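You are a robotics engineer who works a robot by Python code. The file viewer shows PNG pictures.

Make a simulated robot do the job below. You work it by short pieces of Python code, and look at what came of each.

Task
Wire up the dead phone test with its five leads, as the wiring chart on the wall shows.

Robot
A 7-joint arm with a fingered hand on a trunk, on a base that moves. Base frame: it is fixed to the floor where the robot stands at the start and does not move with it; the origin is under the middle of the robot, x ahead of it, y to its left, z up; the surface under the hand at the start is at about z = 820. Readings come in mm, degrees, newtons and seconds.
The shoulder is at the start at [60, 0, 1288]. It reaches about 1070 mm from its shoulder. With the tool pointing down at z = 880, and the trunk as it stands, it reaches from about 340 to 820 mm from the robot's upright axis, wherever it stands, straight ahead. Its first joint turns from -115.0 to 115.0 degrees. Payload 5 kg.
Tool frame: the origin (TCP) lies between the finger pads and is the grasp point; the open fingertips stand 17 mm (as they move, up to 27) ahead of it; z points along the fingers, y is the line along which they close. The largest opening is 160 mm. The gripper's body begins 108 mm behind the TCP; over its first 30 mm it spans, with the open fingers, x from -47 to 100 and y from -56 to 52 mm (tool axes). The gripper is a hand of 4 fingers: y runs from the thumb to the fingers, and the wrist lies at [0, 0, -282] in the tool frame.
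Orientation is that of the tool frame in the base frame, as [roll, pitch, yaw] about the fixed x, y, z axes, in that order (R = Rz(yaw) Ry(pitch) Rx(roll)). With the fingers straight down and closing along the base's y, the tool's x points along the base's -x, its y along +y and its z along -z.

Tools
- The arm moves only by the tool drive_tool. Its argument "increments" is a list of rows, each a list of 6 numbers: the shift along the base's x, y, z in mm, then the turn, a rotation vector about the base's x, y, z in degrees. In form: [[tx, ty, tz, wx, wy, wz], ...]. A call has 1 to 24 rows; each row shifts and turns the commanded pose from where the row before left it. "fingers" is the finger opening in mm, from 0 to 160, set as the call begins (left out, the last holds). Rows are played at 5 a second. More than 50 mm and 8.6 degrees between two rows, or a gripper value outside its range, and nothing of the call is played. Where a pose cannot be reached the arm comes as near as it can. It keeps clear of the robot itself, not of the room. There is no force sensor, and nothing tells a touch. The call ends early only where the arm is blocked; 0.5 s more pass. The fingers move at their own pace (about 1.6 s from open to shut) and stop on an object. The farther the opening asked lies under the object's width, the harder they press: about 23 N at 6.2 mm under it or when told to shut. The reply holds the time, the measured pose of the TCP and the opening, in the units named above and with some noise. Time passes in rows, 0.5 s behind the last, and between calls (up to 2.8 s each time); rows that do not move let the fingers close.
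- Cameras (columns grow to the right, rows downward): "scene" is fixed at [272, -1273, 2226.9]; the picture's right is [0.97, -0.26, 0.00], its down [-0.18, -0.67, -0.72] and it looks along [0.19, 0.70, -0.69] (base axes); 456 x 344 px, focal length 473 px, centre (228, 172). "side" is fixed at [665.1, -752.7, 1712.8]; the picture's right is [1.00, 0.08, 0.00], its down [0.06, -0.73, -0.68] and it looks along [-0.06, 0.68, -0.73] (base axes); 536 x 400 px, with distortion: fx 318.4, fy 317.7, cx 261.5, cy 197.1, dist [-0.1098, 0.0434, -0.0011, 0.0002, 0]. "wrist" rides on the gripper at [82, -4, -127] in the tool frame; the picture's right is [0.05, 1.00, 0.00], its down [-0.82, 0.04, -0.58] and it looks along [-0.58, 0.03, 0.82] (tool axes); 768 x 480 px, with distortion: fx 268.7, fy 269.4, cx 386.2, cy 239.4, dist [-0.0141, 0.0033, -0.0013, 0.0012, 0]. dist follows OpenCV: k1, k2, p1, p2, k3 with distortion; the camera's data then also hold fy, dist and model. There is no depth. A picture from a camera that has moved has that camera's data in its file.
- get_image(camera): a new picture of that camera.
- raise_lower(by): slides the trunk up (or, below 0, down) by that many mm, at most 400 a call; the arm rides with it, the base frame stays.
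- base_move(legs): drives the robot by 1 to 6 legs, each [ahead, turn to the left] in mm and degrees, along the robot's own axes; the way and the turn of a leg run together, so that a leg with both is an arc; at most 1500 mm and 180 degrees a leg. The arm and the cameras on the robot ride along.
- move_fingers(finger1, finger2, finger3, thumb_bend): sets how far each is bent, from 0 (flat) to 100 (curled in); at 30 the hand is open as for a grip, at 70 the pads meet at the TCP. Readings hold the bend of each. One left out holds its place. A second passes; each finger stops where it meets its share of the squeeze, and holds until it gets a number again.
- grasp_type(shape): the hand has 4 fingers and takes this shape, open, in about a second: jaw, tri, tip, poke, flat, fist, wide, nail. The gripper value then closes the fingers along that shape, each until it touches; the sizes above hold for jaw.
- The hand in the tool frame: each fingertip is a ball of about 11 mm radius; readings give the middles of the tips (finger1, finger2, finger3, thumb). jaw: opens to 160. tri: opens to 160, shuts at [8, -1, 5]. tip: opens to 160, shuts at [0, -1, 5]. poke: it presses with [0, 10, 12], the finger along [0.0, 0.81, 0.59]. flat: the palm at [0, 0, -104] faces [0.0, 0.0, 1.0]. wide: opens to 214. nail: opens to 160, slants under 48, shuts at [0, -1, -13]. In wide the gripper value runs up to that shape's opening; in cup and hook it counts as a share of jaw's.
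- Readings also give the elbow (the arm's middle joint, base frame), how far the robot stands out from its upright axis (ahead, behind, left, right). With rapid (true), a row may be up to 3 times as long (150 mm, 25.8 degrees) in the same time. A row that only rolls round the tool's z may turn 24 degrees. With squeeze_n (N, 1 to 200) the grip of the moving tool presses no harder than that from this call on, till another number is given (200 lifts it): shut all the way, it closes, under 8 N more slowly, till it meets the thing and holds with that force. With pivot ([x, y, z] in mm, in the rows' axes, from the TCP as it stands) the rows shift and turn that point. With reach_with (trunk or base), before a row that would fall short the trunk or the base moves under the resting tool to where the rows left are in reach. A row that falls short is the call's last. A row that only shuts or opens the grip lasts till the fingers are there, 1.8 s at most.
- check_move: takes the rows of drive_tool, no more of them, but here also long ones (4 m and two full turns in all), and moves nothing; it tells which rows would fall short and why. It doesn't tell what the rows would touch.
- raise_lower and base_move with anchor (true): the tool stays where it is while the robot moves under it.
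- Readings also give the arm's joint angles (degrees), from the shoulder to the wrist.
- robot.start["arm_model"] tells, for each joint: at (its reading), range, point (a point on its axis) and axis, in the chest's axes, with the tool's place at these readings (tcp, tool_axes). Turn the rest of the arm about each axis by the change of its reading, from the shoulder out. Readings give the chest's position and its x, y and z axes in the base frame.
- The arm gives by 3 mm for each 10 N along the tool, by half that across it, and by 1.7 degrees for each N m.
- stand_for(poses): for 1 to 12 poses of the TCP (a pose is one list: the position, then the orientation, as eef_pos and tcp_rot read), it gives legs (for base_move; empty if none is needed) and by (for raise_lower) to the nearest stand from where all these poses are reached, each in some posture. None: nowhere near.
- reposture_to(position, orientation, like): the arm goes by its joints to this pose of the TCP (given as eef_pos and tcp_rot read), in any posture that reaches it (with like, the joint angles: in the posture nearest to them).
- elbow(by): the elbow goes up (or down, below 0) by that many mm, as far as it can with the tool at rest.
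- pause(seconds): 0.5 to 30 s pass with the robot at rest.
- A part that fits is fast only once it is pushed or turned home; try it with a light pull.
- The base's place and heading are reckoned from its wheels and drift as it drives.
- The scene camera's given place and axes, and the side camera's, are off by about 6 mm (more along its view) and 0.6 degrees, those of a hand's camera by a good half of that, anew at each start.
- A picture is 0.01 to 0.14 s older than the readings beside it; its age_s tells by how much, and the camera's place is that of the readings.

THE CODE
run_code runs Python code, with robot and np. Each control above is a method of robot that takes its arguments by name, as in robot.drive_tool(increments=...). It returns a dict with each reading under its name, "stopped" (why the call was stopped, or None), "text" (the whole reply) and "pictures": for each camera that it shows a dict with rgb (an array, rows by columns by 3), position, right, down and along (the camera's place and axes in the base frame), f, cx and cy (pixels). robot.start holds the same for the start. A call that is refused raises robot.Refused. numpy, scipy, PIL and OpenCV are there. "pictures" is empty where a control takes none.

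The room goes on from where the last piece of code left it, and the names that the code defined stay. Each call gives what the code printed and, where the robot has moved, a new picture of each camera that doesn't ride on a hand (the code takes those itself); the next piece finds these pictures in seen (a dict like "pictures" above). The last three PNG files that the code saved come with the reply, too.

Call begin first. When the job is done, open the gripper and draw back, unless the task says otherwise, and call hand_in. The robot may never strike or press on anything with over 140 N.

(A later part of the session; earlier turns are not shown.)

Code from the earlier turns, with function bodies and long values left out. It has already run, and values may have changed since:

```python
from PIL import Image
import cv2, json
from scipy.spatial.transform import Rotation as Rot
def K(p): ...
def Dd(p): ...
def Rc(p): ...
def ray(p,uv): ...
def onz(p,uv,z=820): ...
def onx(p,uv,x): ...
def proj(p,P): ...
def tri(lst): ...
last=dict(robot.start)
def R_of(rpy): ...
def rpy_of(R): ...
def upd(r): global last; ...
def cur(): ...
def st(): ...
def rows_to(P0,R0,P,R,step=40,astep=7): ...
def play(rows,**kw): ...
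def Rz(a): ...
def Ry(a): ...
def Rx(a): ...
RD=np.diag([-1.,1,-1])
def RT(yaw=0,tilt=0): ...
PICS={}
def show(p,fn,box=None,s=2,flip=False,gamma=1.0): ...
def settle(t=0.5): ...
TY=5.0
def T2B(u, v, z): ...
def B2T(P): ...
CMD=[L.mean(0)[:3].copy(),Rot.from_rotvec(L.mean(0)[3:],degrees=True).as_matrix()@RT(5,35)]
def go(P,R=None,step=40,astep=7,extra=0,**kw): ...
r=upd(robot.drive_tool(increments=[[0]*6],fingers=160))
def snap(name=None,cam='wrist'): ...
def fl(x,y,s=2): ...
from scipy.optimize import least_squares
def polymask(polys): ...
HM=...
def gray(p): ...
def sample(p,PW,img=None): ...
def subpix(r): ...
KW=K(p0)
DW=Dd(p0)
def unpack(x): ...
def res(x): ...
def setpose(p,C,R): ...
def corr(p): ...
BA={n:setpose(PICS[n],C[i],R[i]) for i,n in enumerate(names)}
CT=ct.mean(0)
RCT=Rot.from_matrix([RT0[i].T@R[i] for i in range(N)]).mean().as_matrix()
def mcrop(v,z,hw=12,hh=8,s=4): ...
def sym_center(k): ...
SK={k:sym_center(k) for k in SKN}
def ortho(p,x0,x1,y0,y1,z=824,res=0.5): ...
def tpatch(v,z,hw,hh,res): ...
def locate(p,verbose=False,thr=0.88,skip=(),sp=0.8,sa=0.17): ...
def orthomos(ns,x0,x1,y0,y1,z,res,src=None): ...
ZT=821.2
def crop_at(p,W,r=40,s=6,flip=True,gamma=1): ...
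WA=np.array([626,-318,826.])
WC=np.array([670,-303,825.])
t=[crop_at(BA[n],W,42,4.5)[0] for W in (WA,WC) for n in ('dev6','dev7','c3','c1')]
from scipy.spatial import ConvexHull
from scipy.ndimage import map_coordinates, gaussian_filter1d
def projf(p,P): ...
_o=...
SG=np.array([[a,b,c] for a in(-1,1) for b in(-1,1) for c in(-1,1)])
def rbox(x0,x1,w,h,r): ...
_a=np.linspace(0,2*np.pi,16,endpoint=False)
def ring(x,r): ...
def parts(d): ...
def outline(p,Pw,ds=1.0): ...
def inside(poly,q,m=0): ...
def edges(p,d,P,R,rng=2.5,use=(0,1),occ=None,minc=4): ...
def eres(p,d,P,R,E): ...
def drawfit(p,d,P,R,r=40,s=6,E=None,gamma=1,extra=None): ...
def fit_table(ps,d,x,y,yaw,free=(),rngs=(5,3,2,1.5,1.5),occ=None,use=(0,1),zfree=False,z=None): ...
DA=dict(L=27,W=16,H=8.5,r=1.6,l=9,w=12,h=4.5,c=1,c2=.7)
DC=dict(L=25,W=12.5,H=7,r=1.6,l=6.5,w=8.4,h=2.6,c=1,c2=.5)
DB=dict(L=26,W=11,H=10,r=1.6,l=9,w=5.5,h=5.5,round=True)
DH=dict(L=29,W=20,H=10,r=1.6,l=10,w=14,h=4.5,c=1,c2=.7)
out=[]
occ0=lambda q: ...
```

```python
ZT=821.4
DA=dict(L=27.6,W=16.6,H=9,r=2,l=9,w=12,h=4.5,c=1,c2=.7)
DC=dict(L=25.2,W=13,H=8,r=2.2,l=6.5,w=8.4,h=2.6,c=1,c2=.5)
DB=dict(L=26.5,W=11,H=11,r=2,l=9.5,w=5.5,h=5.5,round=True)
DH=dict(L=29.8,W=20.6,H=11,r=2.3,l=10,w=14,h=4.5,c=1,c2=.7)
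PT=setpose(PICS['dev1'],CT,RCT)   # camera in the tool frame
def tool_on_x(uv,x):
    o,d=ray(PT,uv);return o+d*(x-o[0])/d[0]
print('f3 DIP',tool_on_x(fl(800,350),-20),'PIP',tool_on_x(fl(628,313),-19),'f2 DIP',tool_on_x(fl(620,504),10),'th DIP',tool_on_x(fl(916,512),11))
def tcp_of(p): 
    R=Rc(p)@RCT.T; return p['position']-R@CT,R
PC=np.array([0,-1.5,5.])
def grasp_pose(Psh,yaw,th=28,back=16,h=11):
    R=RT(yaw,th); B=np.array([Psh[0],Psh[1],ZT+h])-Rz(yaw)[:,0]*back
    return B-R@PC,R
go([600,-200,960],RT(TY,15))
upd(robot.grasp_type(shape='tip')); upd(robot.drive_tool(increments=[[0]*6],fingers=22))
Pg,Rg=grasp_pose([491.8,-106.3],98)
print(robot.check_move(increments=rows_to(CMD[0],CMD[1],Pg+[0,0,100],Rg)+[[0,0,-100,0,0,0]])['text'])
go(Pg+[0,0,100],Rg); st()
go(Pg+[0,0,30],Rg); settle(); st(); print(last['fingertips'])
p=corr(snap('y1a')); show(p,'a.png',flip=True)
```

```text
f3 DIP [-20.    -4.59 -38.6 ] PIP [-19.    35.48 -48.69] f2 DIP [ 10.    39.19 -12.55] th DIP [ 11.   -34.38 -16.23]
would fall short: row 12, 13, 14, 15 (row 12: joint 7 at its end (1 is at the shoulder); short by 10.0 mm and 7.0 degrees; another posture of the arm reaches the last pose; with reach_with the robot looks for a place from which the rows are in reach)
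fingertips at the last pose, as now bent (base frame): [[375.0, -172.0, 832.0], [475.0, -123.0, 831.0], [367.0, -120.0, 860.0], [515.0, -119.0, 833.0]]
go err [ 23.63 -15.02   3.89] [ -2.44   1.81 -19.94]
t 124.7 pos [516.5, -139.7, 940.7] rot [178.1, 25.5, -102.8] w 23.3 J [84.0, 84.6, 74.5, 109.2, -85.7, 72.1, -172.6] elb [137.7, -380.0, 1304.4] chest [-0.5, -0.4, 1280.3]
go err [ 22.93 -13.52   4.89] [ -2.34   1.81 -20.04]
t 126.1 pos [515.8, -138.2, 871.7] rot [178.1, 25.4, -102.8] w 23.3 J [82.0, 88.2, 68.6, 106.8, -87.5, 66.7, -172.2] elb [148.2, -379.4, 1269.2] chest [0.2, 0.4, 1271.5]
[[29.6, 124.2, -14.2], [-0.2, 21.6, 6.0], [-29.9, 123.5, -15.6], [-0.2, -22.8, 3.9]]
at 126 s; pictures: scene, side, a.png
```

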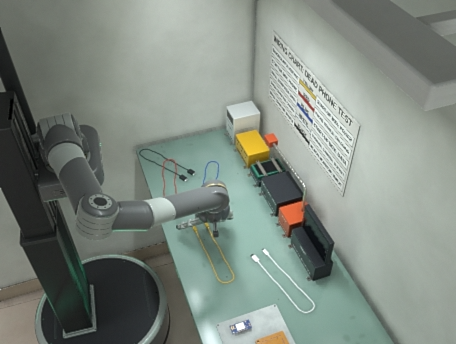

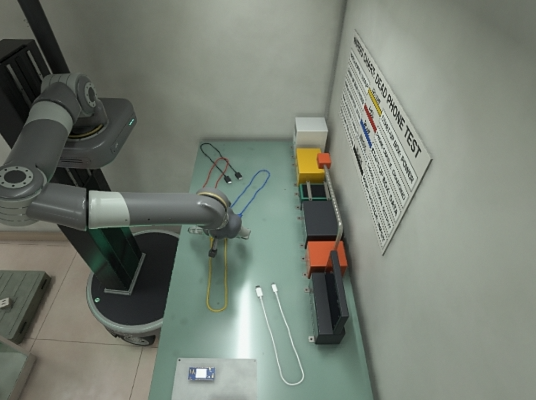

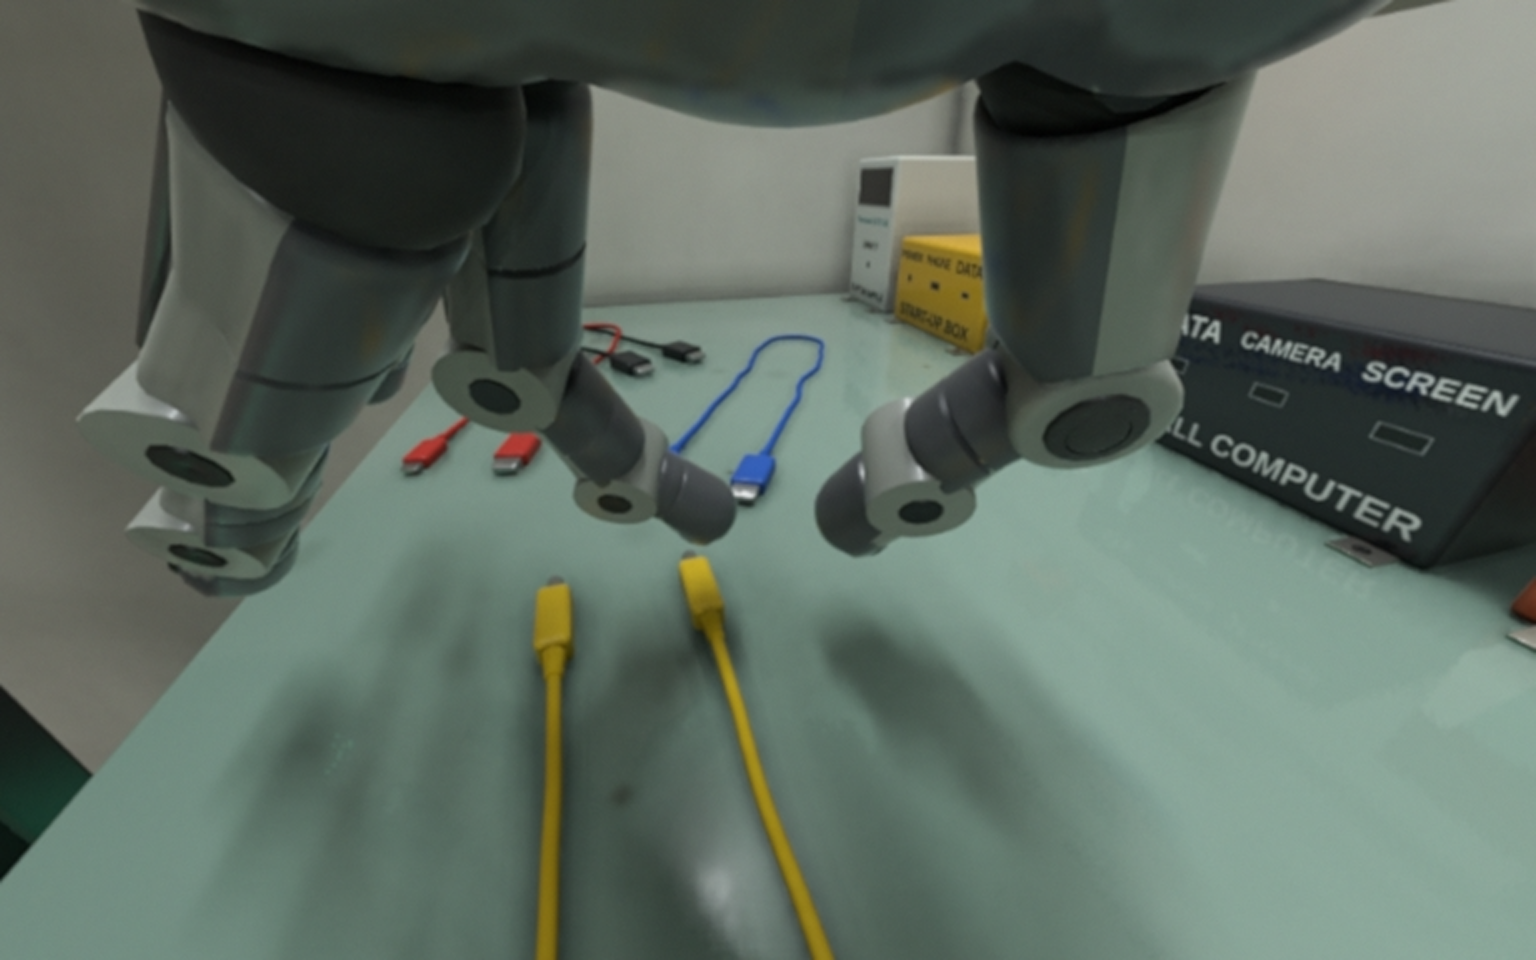

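```python
AM=robot.start['arm_model'];AAT=np.array(AM['at']);APT=np.array(AM['point']);AAX=np.array(AM['axis']);AAX/=np.linalg.norm(AAX,axis=1)[:,None];ARG=np.array(AM['range'])
def FK(q,chest=(0,0,1285)):
    R=np.eye(3);t=np.zeros(3);J=[];el=None
    for i in range(7):
        a=R@AAX[i];pt=R@APT[i]+t;J.append((a,pt))
        Ri=Rot.from_rotvec(AAX[i]*np.radians(q[i]-AAT[i])).as_matrix()
        t=t+R@(APT[i]-Ri@APT[i]);R=R@Ri
    P=R@np.array(AM['tcp'])+t
    Jm=np.array([np.r_[np.cross(a,P-pt),a*300] for a,pt in J]).T*np.pi/180
    return P+chest,R@np.array(AM['tool_axes']).T,Jm,J[3][1]+chest,J[5][1]+chest
def IK(P,R,q,chest=(0,0,1285),fix=None,n=60):
    q=np.array(q,float)
    for it in range(n):
        P1,R1,Jm,_,_=FK(q,chest);e=np.r_[P-P1,300*Rot.from_matrix(R@R1.T).as_rotvec()]
        if np.linalg.norm(e)<.05: return q
        if fix is not None: Jm=Jm.copy();Jm[:,fix]=0
        dq=Jm.T@np.linalg.solve(Jm@Jm.T+.02*np.eye(6),e);q+=dq*min(1,20/np.abs(dq).max())
    return None
def margin(q): return np.min(np.minimum(q-ARG[:,0],ARG[:,1]-q))
def resync():
    CMD[0],CMD[1]=cur()
resync()
print(FK(last['joint angles'],last['chest position'])[0],last['eef_pos'])
def sols(P,R,chest=(0,0,1285),j3s=(-90,-60,-30,0,30,60,90)):
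    out=[]
    for j3 in j3s:
        for j5,j6,j7 in ((-100,60,-50),(-100,-60,50),(80,60,0),(80,-60,0)):
            q=IK(P,R,[j3*.6,60,j3,110,j5,j6,j7],chest,fix=2)
            if q is None: continue
            q=(q+180)%360-180
            if margin(q)>0 and not any(np.abs(q-o).max()<2 for o in out): out.append(q)
    return out
def sock_pose(k,th=28,off=30):
    R=RT(TY,th);return T2B(SK[k][0]-off,SK[k][1],SK[k][2]+5)-R@PC,R
for nm,(P,R) in dict(y=(Pg,Rg),pow=sock_pose('pow')).items():
    print(nm)
    for q in sols(P,R): print(q.round(),margin(q).round(),FK(q)[3].round())
```

```text
[ 515.92 -136.84  871.35] [515.8, -138.2, 871.7]
y
[-17.  87. -60. 101.  58. 107.  54.] 46.0 [ 441.   79. 1284.]
[ -17.   87.  -60.  101.  -54. -107.  -58.] 46.0 [ 441.   79. 1284.]
[  5.  66. -30. 101.  46.  69.  75.] 46.0 [ 424.  -51. 1412.]
[  5.  66. -30. 101. -96. -69. -67.] 46.0 [ 424.  -51. 1412.]
[  30.   60.    0.  101. -133.  -49.  -55.] 31.0 [ 368. -175. 1445.]
[ 30.  60.   0. 101.  21.  49. 100.] 46.0 [ 368. -175. 1445.]
[ 54.  66.  30. 101. -23.  44. 136.] 36.0 [ 291. -286. 1412.]
[ 76.  87.  60. 101. -78.  65. 162.] 10.0 [ 188. -367. 1284.]
[ 76.  87.  60. 101. 137. -65.  18.] 27.0 [ 188. -367. 1284.]
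[  86.  125.   90.  101. -134.  114.  150.] 22.0 [ 121. -314. 1064.]
[  86.  125.   90.  101.  121. -114.   45.] 26.0 [ 121. -314. 1064.]
pow
[ -77.  115.  -90.   96.  104.   79. -138.] 34.0 [ 176.  335. 1124.]
[-77. 115. -90.  96. -32. -79.  87.] 35.0 [ 176.  335. 1124.]
[ -69.   82.  -60.   96.   95.   42. -145.] 27.0 [ 233.  347. 1320.]
[-69.  82. -60.  96. -63. -42.  57.] 43.0 [ 233.  347. 1320.]
[ -49.   63.  -30.   96.   87.   12. -146.] 26.0 [ 311.  259. 1430.]
[-49.  63. -30.  96. -87. -12.  40.] 51.0 [ 311.  259. 1430.]
[-26.  58.   0.  96. -92.  11.  15.] 51.0 [ 372.  154. 1459.]
[ -26.   58.    0.   96.   94.  -11. -159.] 13.0 [ 372.  154. 1459.]
[  -3.   63.   30.   96. -111.   35.    3.] 51.0 [ 419.   41. 1430.]
[  -3.   63.   30.   96.   87.  -35. -159.] 13.0 [ 419.   41. 1430.]
[  16.   82.   60.   96. -134.   64.  -18.] 30.0 [ 440.  -74. 1320.]
[  16.   82.   60.   96.   80.  -64. -163.] 9.0 [ 440.  -74. 1320.]
at 126 s; pictures: none, as the robot has not moved
```

```python
class Short(Exception): pass
def go(P,R=None,step=40,astep=7,extra=0,check=True,**kw):
    P=np.array(P,float)
    if R is None: R=CMD[1]
    rows=rows_to(CMD[0],CMD[1],P,R,step,astep)
    if check and (np.linalg.norm(P-CMD[0])>25 or Rot.from_matrix(R@CMD[1].T).magnitude()>.1):
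        n=min(len(rows),24); tx=robot.check_move(increments=[list(np.array(rows[0])*len(rows)/n)]*n)['text']
        if not tx.startswith('every row'): raise Short(tx)
    r=play(rows+[[0]*6]*extra,**kw)
    P1,R1=cur()
    e=P1-P; ea=Rot.from_matrix(R1@R.T).as_rotvec(degrees=True)
    if r.get('stopped') or 'short' in r['text']:
        print(r['text']); resync(); raise Short('stopped')
    CMD[0]=P; CMD[1]=R
    if np.linalg.norm(e)>4 or np.linalg.norm(ea)>1.5: print('go err',e,ea)
    return r
def repost(P,R,like):
    r=upd(robot.reposture_to(position=list(map(float,P)),orientation=list(map(float,rpy_of(R))),like=list(map(float,like))))
    settle(); CMD[0]=np.array(P,float);CMD[1]=R; st(); return r
go(CMD[0]+[0,0,170])
q=IK(Pg+[0,0,180],Rg,[15,60,-15,101,-115,-58,-60],fix=2);print(q)
r=repost(Pg+[0,0,180],Rg,q);print(r['text'])
```

```text
Traceback (most recent call last):
  File "code22", line 21, in <module>
    go(CMD[0]+[0,0,170])
    ~~^^^^^^^^^^^^^^^^^^
  File "code22", line 9, in go
    if not tx.startswith('every row'): raise Short(tx)
                                       ^^^^^^^^^^^^^^^
Short: would fall short: row 5 (row 5: joint 7 at its end (1 is at the shoulder); short by 11.0 mm and 0.0 degrees; another posture of the arm reaches the last pose; with reach_with the robot looks for a place from which the rows are in reach)
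fingertips at the last pose, as now bent (base frame): [[387.0, -146.0, 1045.0], [495.0, -132.0, 1036.0], [400.0, -93.0, 1071.0], [538.0, -142.0, 1036.0]]
at 126 s; pictures: scene, side
```

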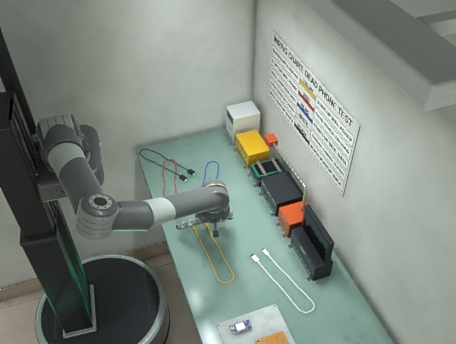

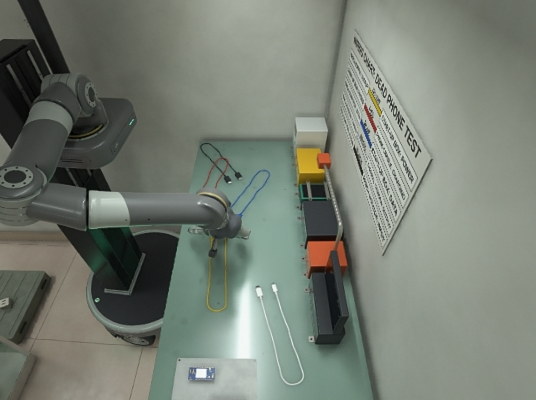

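```python
go([530,-140,920],RT(60,26))
go([560,-140,1020],RT(20,28)); st()
q0=np.array(last['joint angles']);q=IK(CMD[0],CMD[1],[5,45,-15,115,-110,-30,0],fix=2);print(q)
print(np.array([FK(q0+(q-q0)*s)[0] for s in np.linspace(0,1,6)]).round())
r=repost(CMD[0],CMD[1],q)
go(Pg+[0,0,120],Rg); st()
```

```text
t 129.0 pos [558.9, -140.4, 1021.4] rot [-179.9, 28.4, -160.1] w 23.3 J [89.3, 75.7, 80.8, 127.3, -108.9, 55.2, -83.3] elb [102.7, -373.0, 1370.4] chest [-0.1, 0.8, 1281.3]
[ 12.75  28.87 -15.   126.91 -89.49 -30.89 -23.53]
[[ 559. -140. 1023.]
 [ 533.  -80.  933.]
 [ 502.  -75.  882.]
 [ 495. -102.  881.]
 [ 520. -132.  930.]
 [ 560. -140. 1020.]]
t 134.5 pos [560.7, -140.3, 1020.8] rot [179.7, 27.8, -160.1] w 23.3 J [13.1, 28.0, -14.6, 126.7, -92.4, -31.0, -20.7] elb [269.7, -59.9, 1604.1] chest [-0.5, 1.2, 1280.5]
t 137.3 pos [491.4, -124.0, 956.2] rot [-180.0, 27.7, -81.9] w 23.3 J [17.1, 45.9, -15.1, 107.6, -121.4, -63.8, -52.8] elb [347.6, -99.3, 1531.3] chest [-0.4, -0.6, 1287.5]
at 137 s; pictures: scene, side
```

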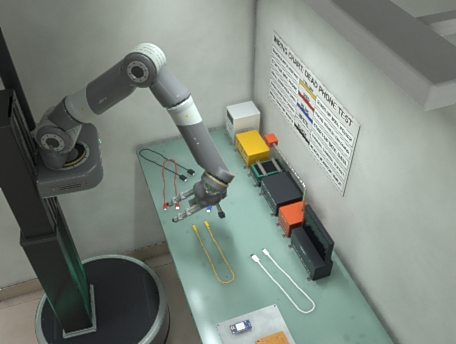

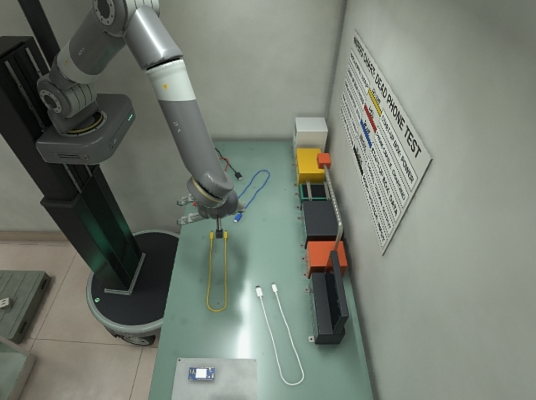

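```python
go(Pg+[0,0,45],Rg); settle(); p1=corr(snap('y1b'))
go(Pg+[0,0,18],Rg); settle(); st(); print(last['fingertips'])
p=corr(snap('y1c')); show(p,'a.png',flip=True)
d2,P,R,yw,Es,e=fit_table([p],DB,491.8,-106.3,98,use=(0,));print(P,yw,e)
d3,P3,R3,yw3,Es3,e3=fit_table([p1],DB,491.8,-106.3,98,use=(0,));print(P3,yw3,e3)
Image.fromarray(np.hstack([drawfit(p,d2,P,R,50,7,Es[0]),drawfit(p1,d3,P3,R3,50,7,Es3[0])])).save('b.png')
print(tcp_of(p)[0],CMD[0])
```

```text
t 139.8 pos [492.9, -123.8, 854.1] rot [-180.0, 28.0, -81.9] w 23.3 J [19.0, 58.8, -12.5, 102.6, -117.8, -56.4, -61.3] elb [388.6, -120.0, 1456.3] chest [-0.2, -0.8, 1287.5]
[[29.6, 124.2, -14.2], [-0.2, 21.6, 6.0], [-29.9, 123.5, -15.6], [-0.5, -23.2, 4.8]]
[ 489.55 -105.86  826.9 ] 96.41932848883708 0.3109448162697634
[ 489.42 -106.6   826.9 ] 98.68517025265739 0.2841266317198389
[ 489.89 -124.25  854.99] [ 492.87 -124.68  854.81]
at 140 s; pictures: scene, side, a.png, b.png
```

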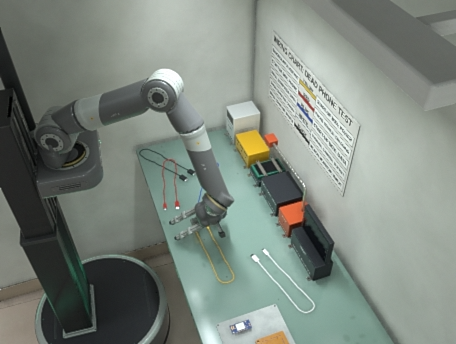

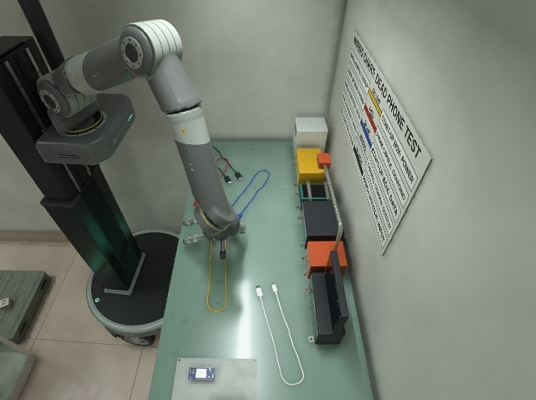

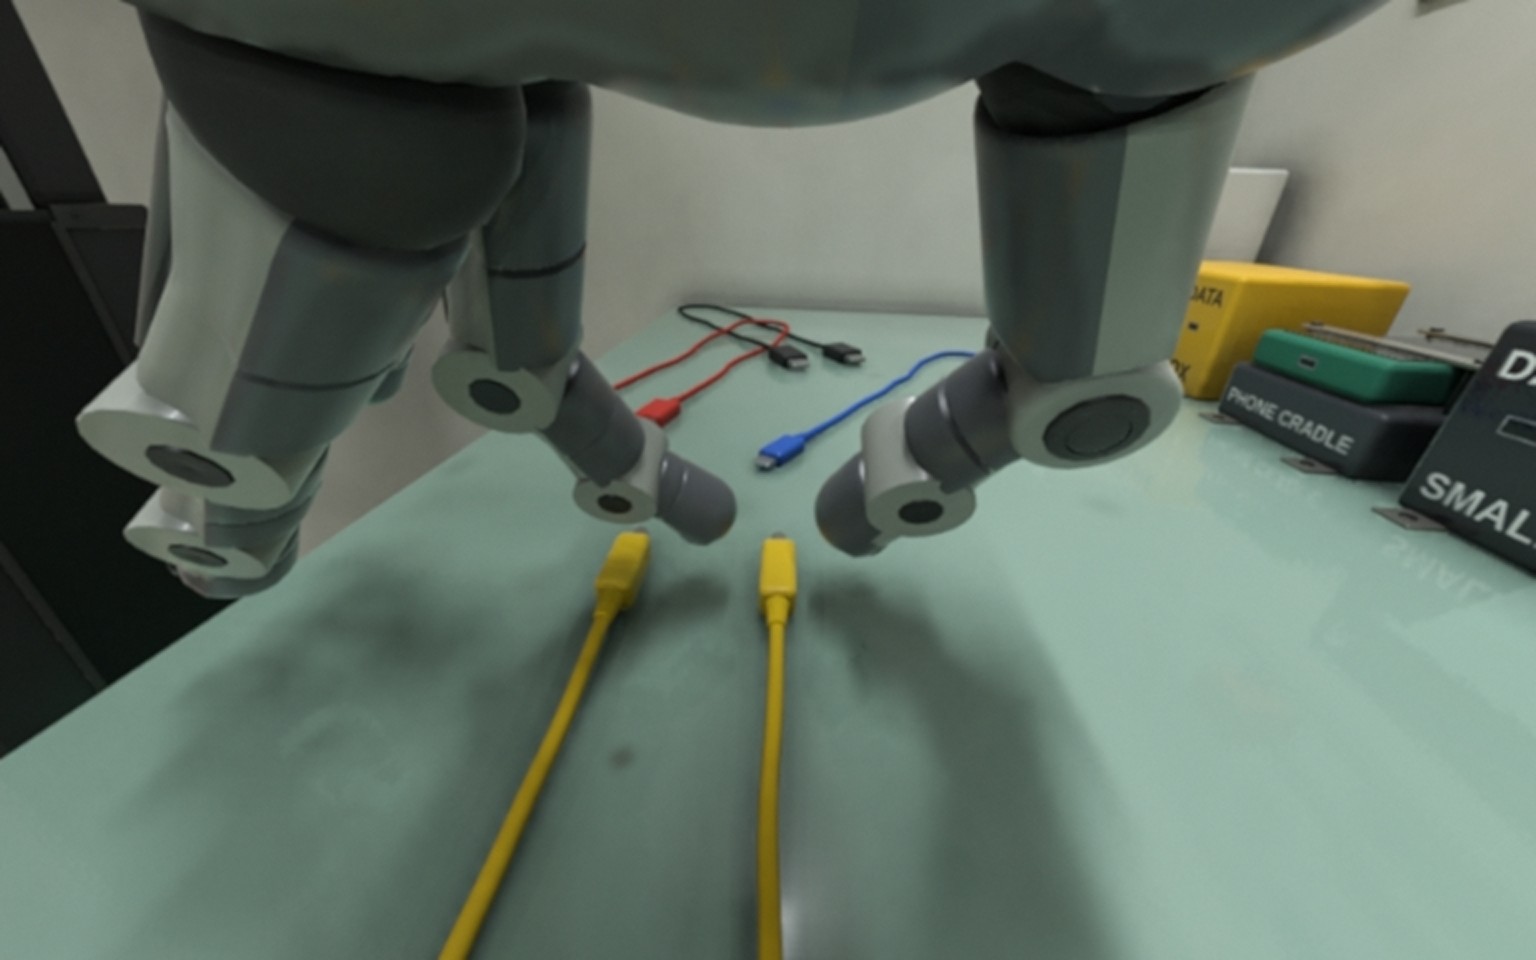

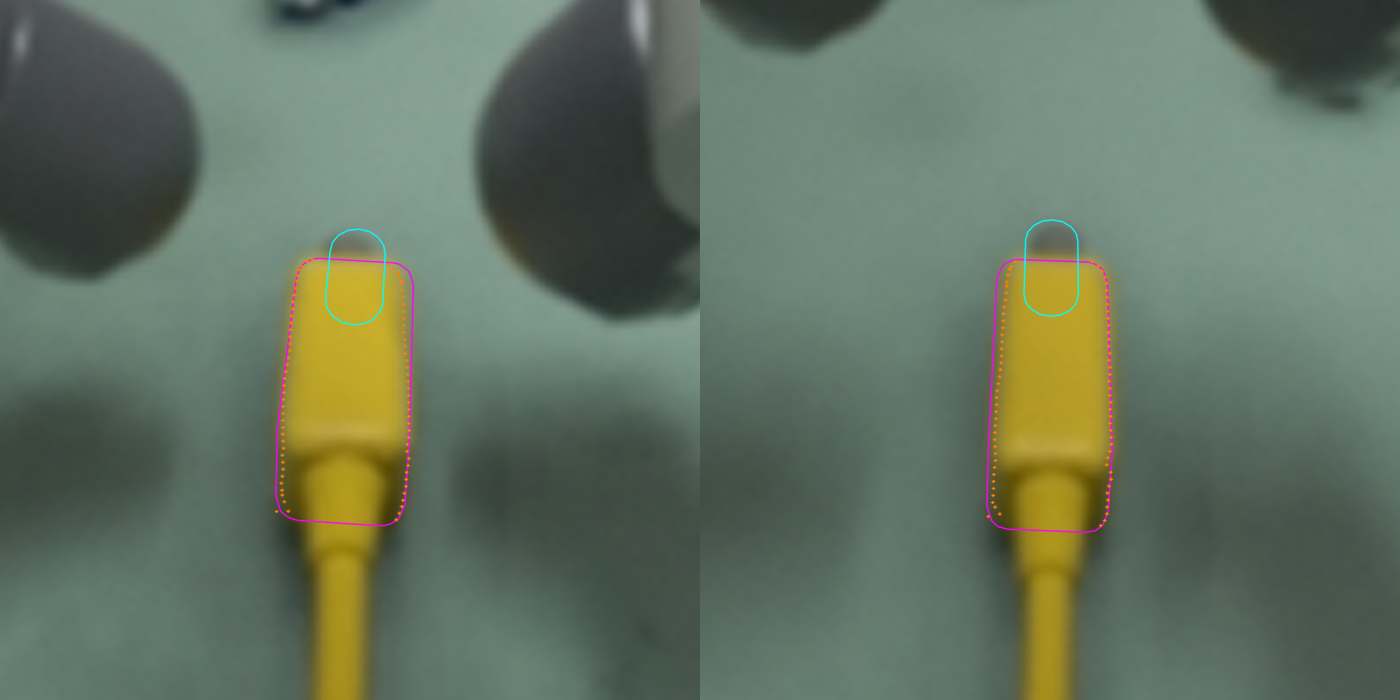

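```python
DB=dict(L=26.3,W=10,H=10,r=1.8,l=9.5,w=5.5,h=5.5,round=True)
def track(pa,pb,uv,r=(14,18),sr=12):
    x,y=int(round(uv[0])),int(round(uv[1]))
    a=pa['rgb'][y-r[1]:y+r[1]+1,x-r[0]:x+r[0]+1].astype(np.float32);b=pb['rgb'][y-r[1]-sr:y+r[1]+sr+1,x-r[0]-sr:x+r[0]+sr+1].astype(np.float32)
    u,v,mx=subpix(cv2.matchTemplate(b,a,cv2.TM_CCOEFF_NORMED));return np.array([u-sr,v-sr]),mx
go(Pg+[0,0,5],Rg,step=7); settle(); pa=corr(snap())
Wp=np.array([489.5,-106,826.4])-Rz(98)[:,0]*16
for dz in (4,3,2,1,0,-1,-2):
    go(Pg+[0,0,dz],Rg); settle(); pb=corr(snap())
    s,mx=track(pa,pb,proj(pa,Wp),(12,20))
    print(dz,last['eef_pos'],tcp_of(pb)[0],s,round(mx,3),last['width'],last['fingertips'][1],last['fingertips'][3]); pa=pb
show(pb,'a.png',box=(284,140,484,300),s=7,flip=True)
```

```text
4 [493.0, -123.2, 840.1] [ 491.07 -124.52  841.42] [0.76 1.12] 0.995 23.3 [-0.2, 21.6, 6.0] [-0.5, -23.2, 4.8]
3 [493.1, -123.4, 839.8] [ 491.1  -124.68  841.05] [0.09 0.7 ] 0.997 23.1 [-0.2, 21.6, 6.0] [-0.5, -23.2, 4.8]
2 [493.0, -123.5, 839.9] [ 490.94 -124.85  841.19] [-0.3  -0.22] 0.994 22.4 [-0.2, 21.6, 6.0] [-0.5, -23.2, 4.8]
1 [493.3, -124.3, 837.5] [ 491.11 -124.22  840.75] [-0.21  0.32] 0.995 23.2 [-0.2, 21.6, 6.0] [-0.5, -24.0, 3.5]
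0 [493.4, -124.3, 837.4] [ 491.18 -124.27  840.59] [0.18 0.22] 0.996 23.1 [-0.2, 21.6, 6.0] [-0.5, -24.0, 3.5]
-1 [493.8, -124.5, 837.6] [ 490.98 -123.31  840.62] [ 0.77 -0.03] 0.996 21.6 [-0.2, 21.6, 6.0] [-0.1, -22.8, 4.1]
-2 [493.7, -124.4, 837.3] [ 490.98 -123.28  840.31] [-0.01  0.4 ] 0.997 22.7 [-0.2, 21.6, 6.0] [-0.1, -22.8, 4.1]
at 148 s; pictures: scene, side, a.png
```

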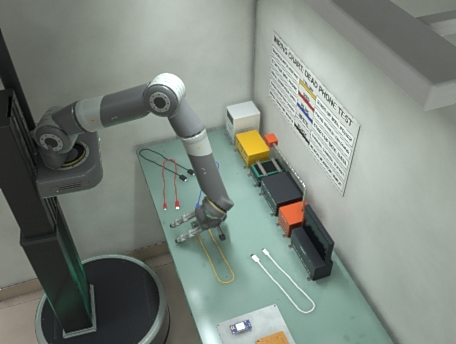

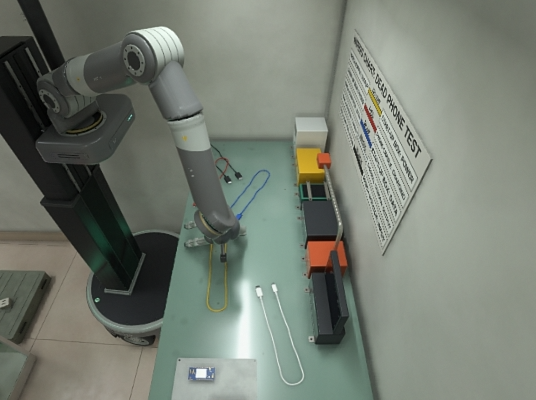

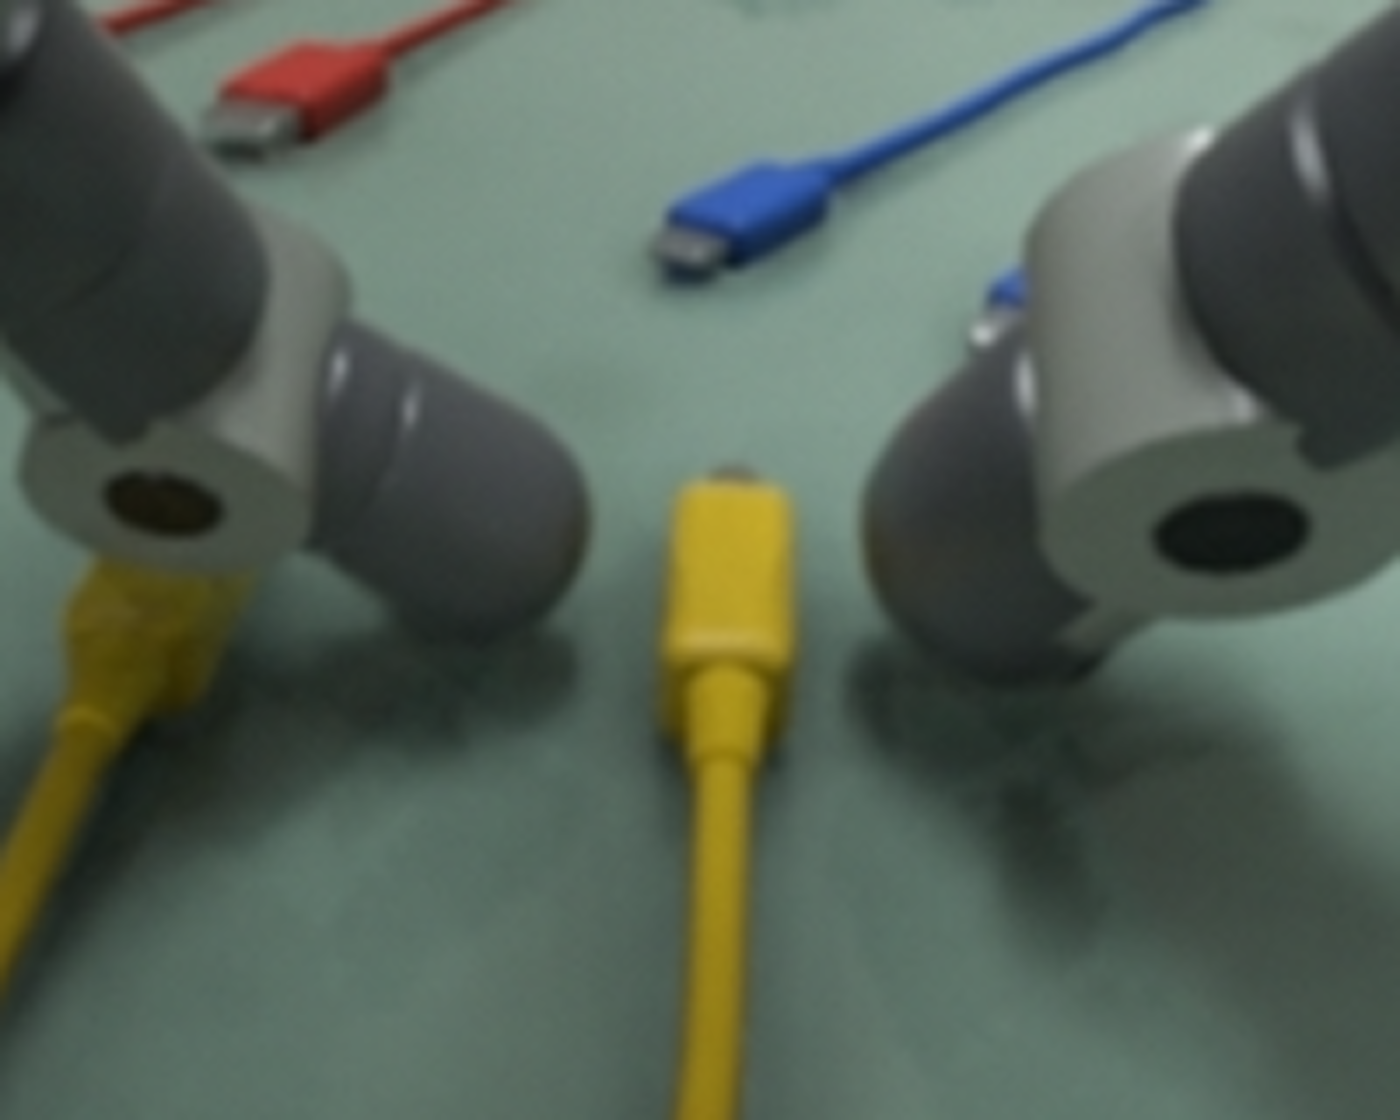

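```python
ZB=(284,150,484,290)
def zoom(p,s=3.75,box=ZB,gamma=1):
    im=p['rgb'][box[1]:box[3],box[0]:box[2]][::-1,::-1]
    if gamma!=1: im=(255*(im/255.)**gamma).astype(np.uint8)
    return cv2.resize(im,None,fx=s,fy=s,interpolation=cv2.INTER_CUBIC)
def grid(ims,fn,n=2):
    ims=list(ims)
    while len(ims)%n: ims.append(ims[0]*0)
    Image.fromarray(np.vstack([np.hstack(ims[i:i+n]) for i in range(0,len(ims),n)])).save(fn)
def fing(f,n=1,**kw):
    r=upd(robot.drive_tool(increments=[[0]*6]*n,fingers=f,**kw)); return r
def fst(): print('  z',last['eef_pos'],'w',last['width'],last['bend'],last['fingertips'])
go(Pg+[0,0,2],Rg); settle(); a=snap()
fing(0,squeeze_n=10); settle(); fst(); b=snap()
go(Pg+[0,0,10],Rg,step=3); settle(); fst(); c_=snap()
go(Pg+[0,0,40],Rg,step=8); settle(); fst(); d_=snap()
grid([zoom(q) for q in (a,b,c_,d_)],'a.png')
```

```text
z [493.5, -124.7, 839.3] w 6.7 [9.0, 69.0, 9.0, 68.0] [[29.7, 116.2, -6.2], [-0.2, 12.0, 6.2], [-28.9, 115.9, -7.1], [0.2, -15.8, 3.5]]
  z [492.4, -125.4, 846.9] w 0.0 [6.0, 71.0, 3.0, 70.0] [[29.4, 118.0, -8.7], [-0.1, 8.4, 6.2], [-30.3, 121.6, -12.3], [-0.2, -10.6, 4.5]]
  z [493.3, -124.4, 875.8] w 0.0 [20.0, 71.0, 27.0, 70.0] [[29.7, 101.2, 3.7], [-0.5, 6.2, 5.8], [-29.9, 95.2, 3.6], [-0.2, -10.6, 4.5]]
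at 154 s; pictures: scene, side, a.png
```

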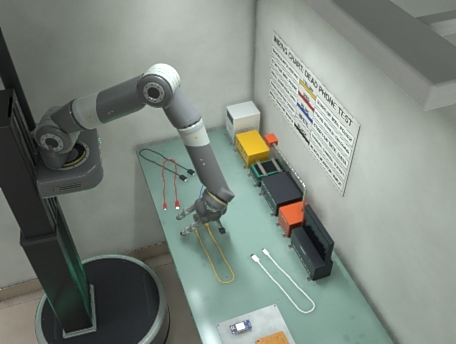

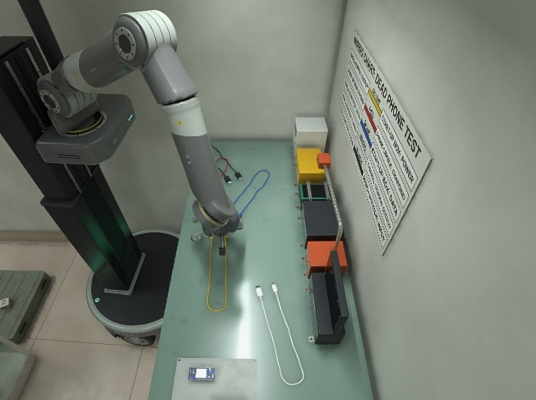

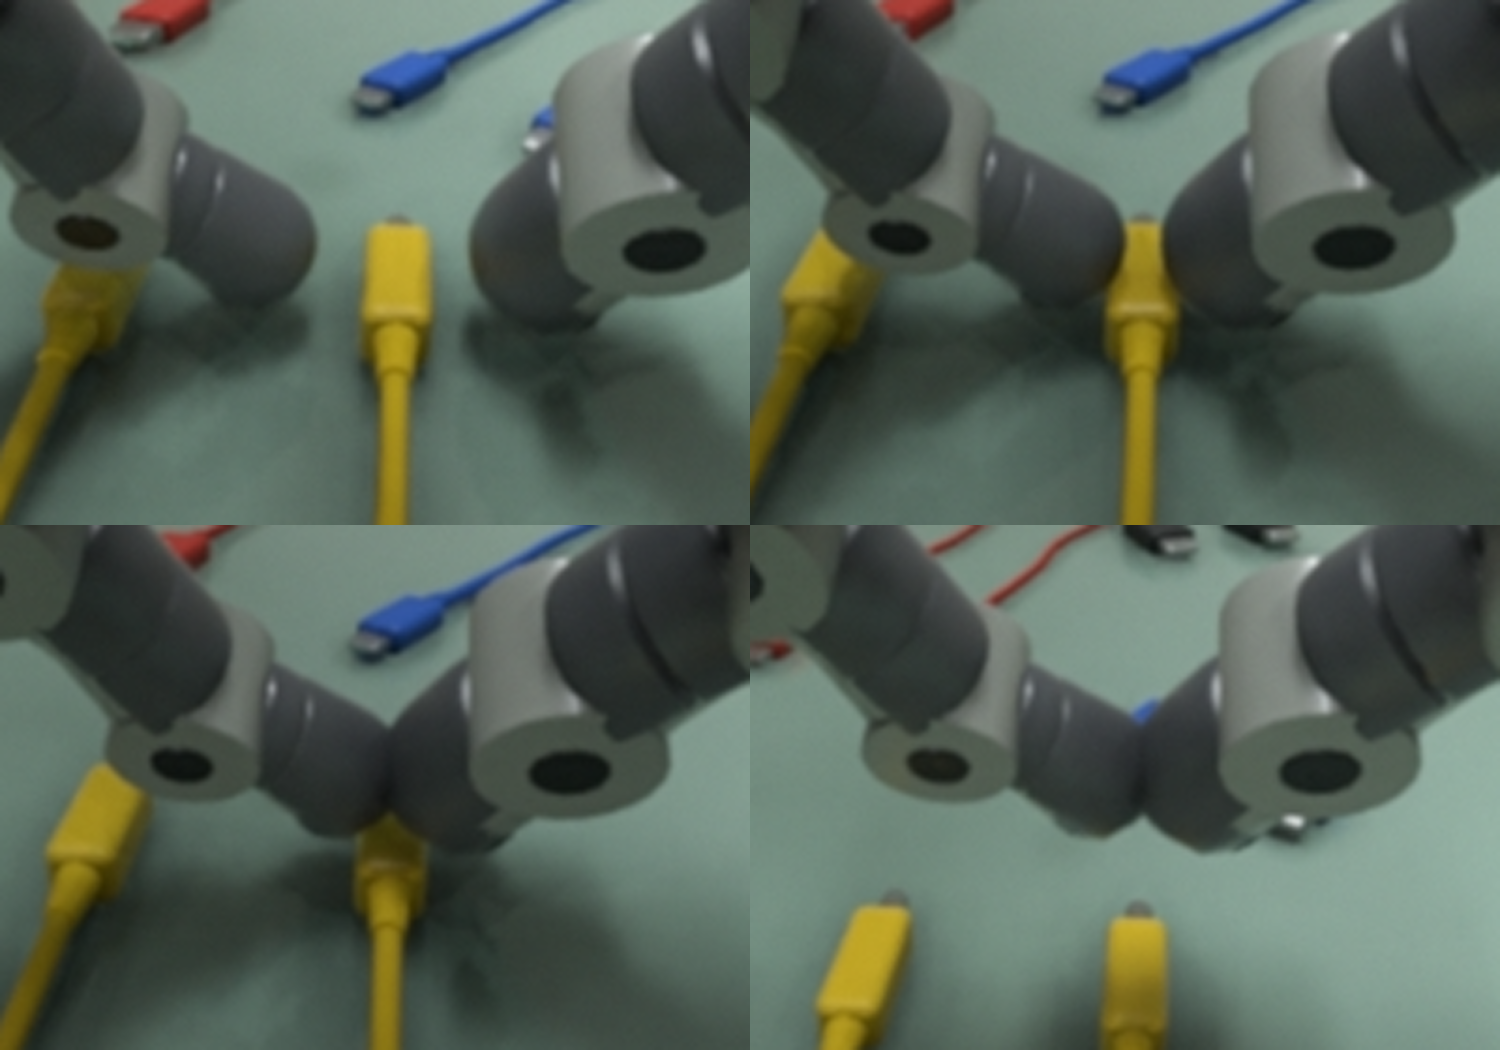

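```python
go(Pg+[0,0,70],Rg)
upd(robot.grasp_type(shape='nail')); fing(22); fst()
PN=np.array([0,-1.5,-12.])
def gpose(Psh,yaw,th,roll=0,back=16,h=11,pc=PN):
    R=Rz(yaw)@Rx(roll)@Ry(-th)@RD; B=np.array([Psh[0],Psh[1],ZT+h])-Rz(yaw)[:,0]*back
    return B-R@pc,R
Y1=np.array([491.8,-106.0])
Pg,Rg=gpose(Y1,98,0,roll=4)
go(Pg+[0,0,50],Rg); go(Pg+[0,0,8],Rg,step=15); settle(); pa=corr(snap()); fst()
Wp=np.array([490,-106,826.4])-Rz(98)[:,0]*16
for dz in (6,4,2,0,-2):
    go(Pg+[0,0,dz],Rg); settle(); pb=corr(snap())
    s,mx=track(pa,pb,proj(pa,Wp),(12,20))
    print(dz,last['eef_pos'],tcp_of(pb)[0],s,round(mx,3),last['width'],last['fingertips'][1],last['fingertips'][3]); pa=pb
show(pb,'a.png',box=(284,160,484,320),s=7,flip=True)
```

```text
z [494.1, -124.8, 905.7] w 22.4 [5.0, 70.0, 4.0, 55.0] [[29.8, 119.7, -9.9], [0.5, 21.4, -12.3], [-30.0, 120.3, -10.9], [0.4, -24.3, -13.5]]
  z [492.1, -122.3, 826.6] w 22.3 [1.0, 70.0, 2.0, 55.0] [[29.5, 125.3, -15.3], [-0.7, 21.9, -12.9], [-30.2, 124.1, -15.2], [0.4, -24.3, -13.5]]
6 [490.6, -122.3, 825.5] [ 489.31 -123.34  826.13] [-1.34  0.09] 0.988 22.3 [-0.7, 21.9, -12.9] [0.4, -24.3, -13.5]
4 [491.9, -122.3, 824.3] [ 489.7  -121.46  823.4 ] [0.23 1.93] 0.992 22.3 [-0.7, 21.9, -12.9] [0.4, -24.3, -13.5]
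2 [492.3, -121.2, 822.3] [ 488.2  -122.41  822.3 ] [0.21 1.17] 0.993 22.3 [-0.7, 21.9, -12.9] [0.4, -24.3, -13.5]
0 [491.2, -122.0, 821.0] [ 490.36 -123.06  820.7 ] [0.32 1.6 ] 0.992 22.4 [-0.2, 20.5, -12.2] [0.4, -24.3, -13.5]
-2 [490.5, -120.5, 821.2] [ 490.89 -122.59  820.6 ] [0.96 0.77] 0.992 22.4 [-0.2, 20.5, -12.2] [0.4, -24.3, -13.5]
at 168 s; pictures: scene, side, a.png
```

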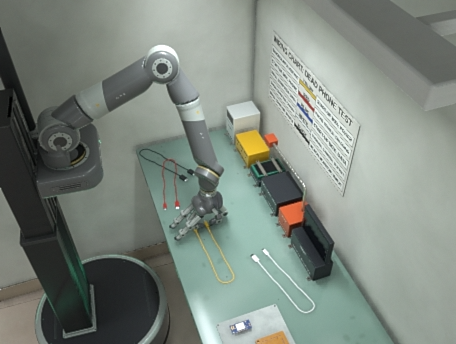

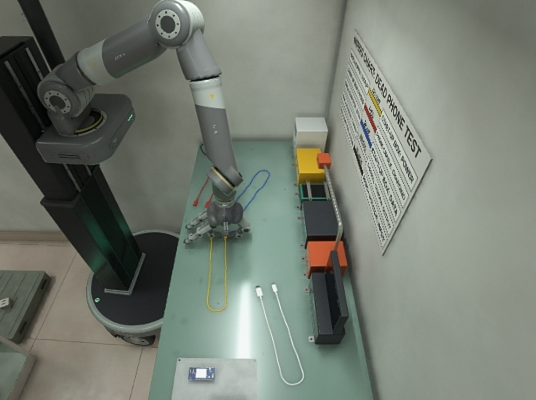

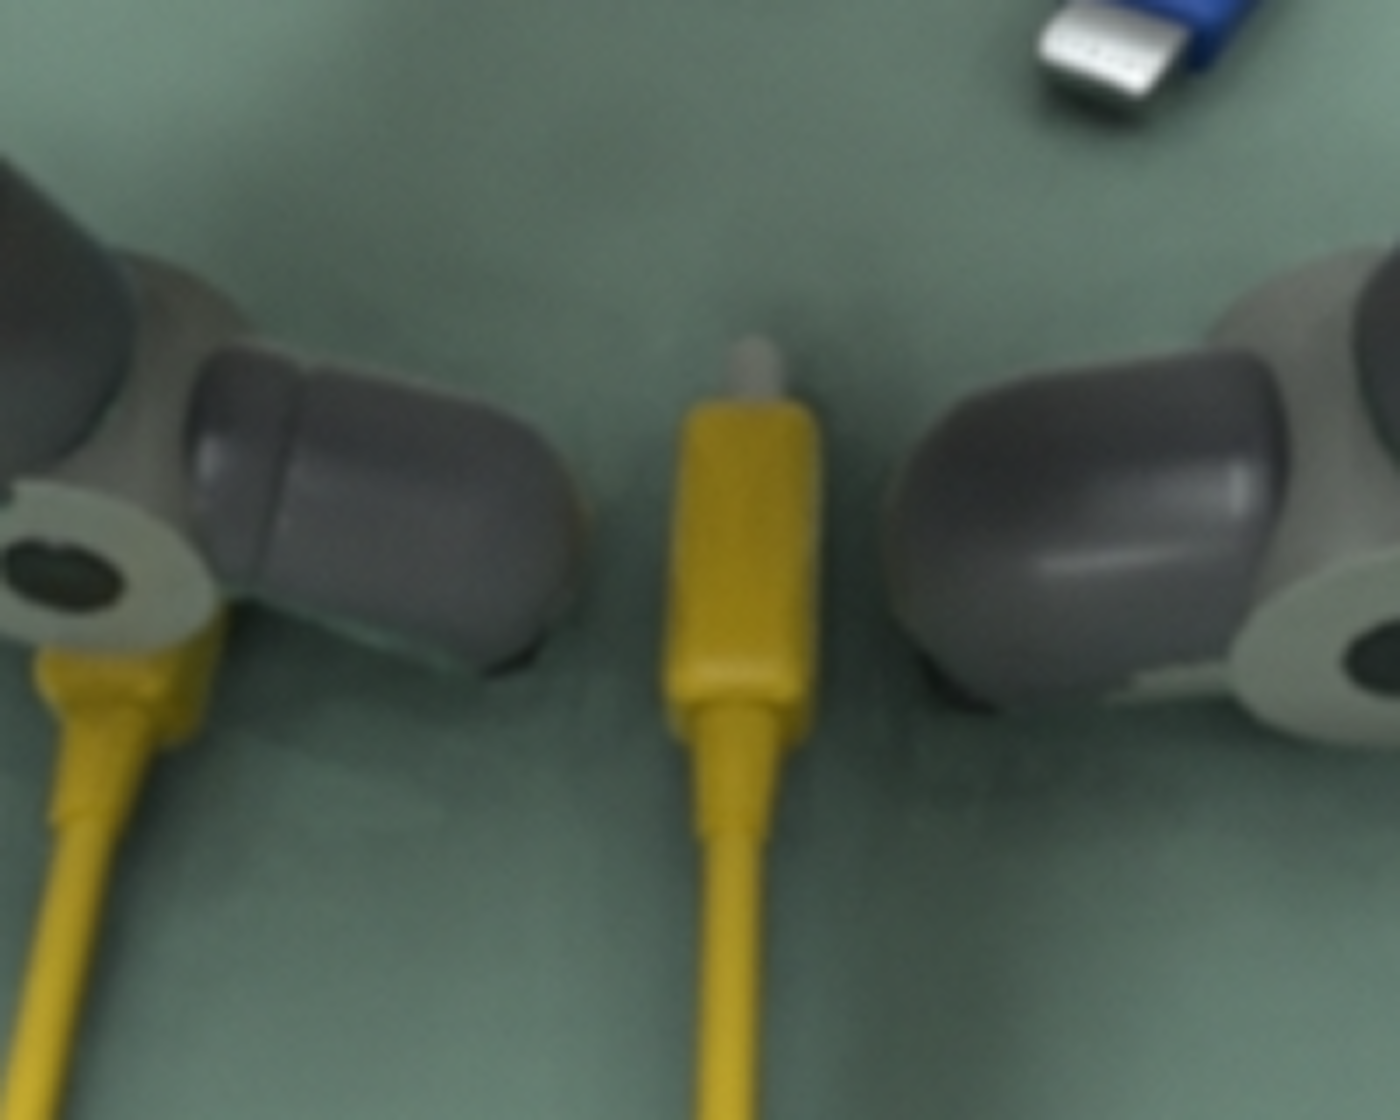

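```python
ZB=(284,170,484,310)
go(Pg+[0,0,-1],Rg); a=snap()
fing(0,squeeze_n=5); settle(); fst(); b=snap()
go(Pg+[0,0,10],Rg,step=4); settle(); fst(); c_=snap()
go(Pg+[0,0,30],Rg,step=8); settle(); fst(); d_=snap()
grid([zoom(q) for q in (a,b,c_,d_)],'a.png')
```

```text
z [490.9, -122.0, 821.0] w 6.9 [18.0, 74.0, 19.0, 59.0] [[29.3, 105.0, -0.2], [-0.3, 13.0, -11.9], [-29.8, 104.8, -1.5], [0.1, -16.7, -13.5]]
  z [491.4, -122.0, 830.7] w 6.7 [22.0, 73.0, 23.0, 59.0] [[30.3, 100.1, 2.6], [-0.3, 13.0, -11.9], [-29.3, 100.5, 1.1], [0.1, -16.7, -13.5]]
  z [492.4, -122.5, 849.3] w 6.7 [22.0, 73.0, 23.0, 59.0] [[30.3, 100.1, 2.6], [-0.3, 13.0, -11.9], [-29.3, 100.5, 1.1], [0.1, -16.7, -13.5]]
at 174 s; pictures: scene, side, a.png
```

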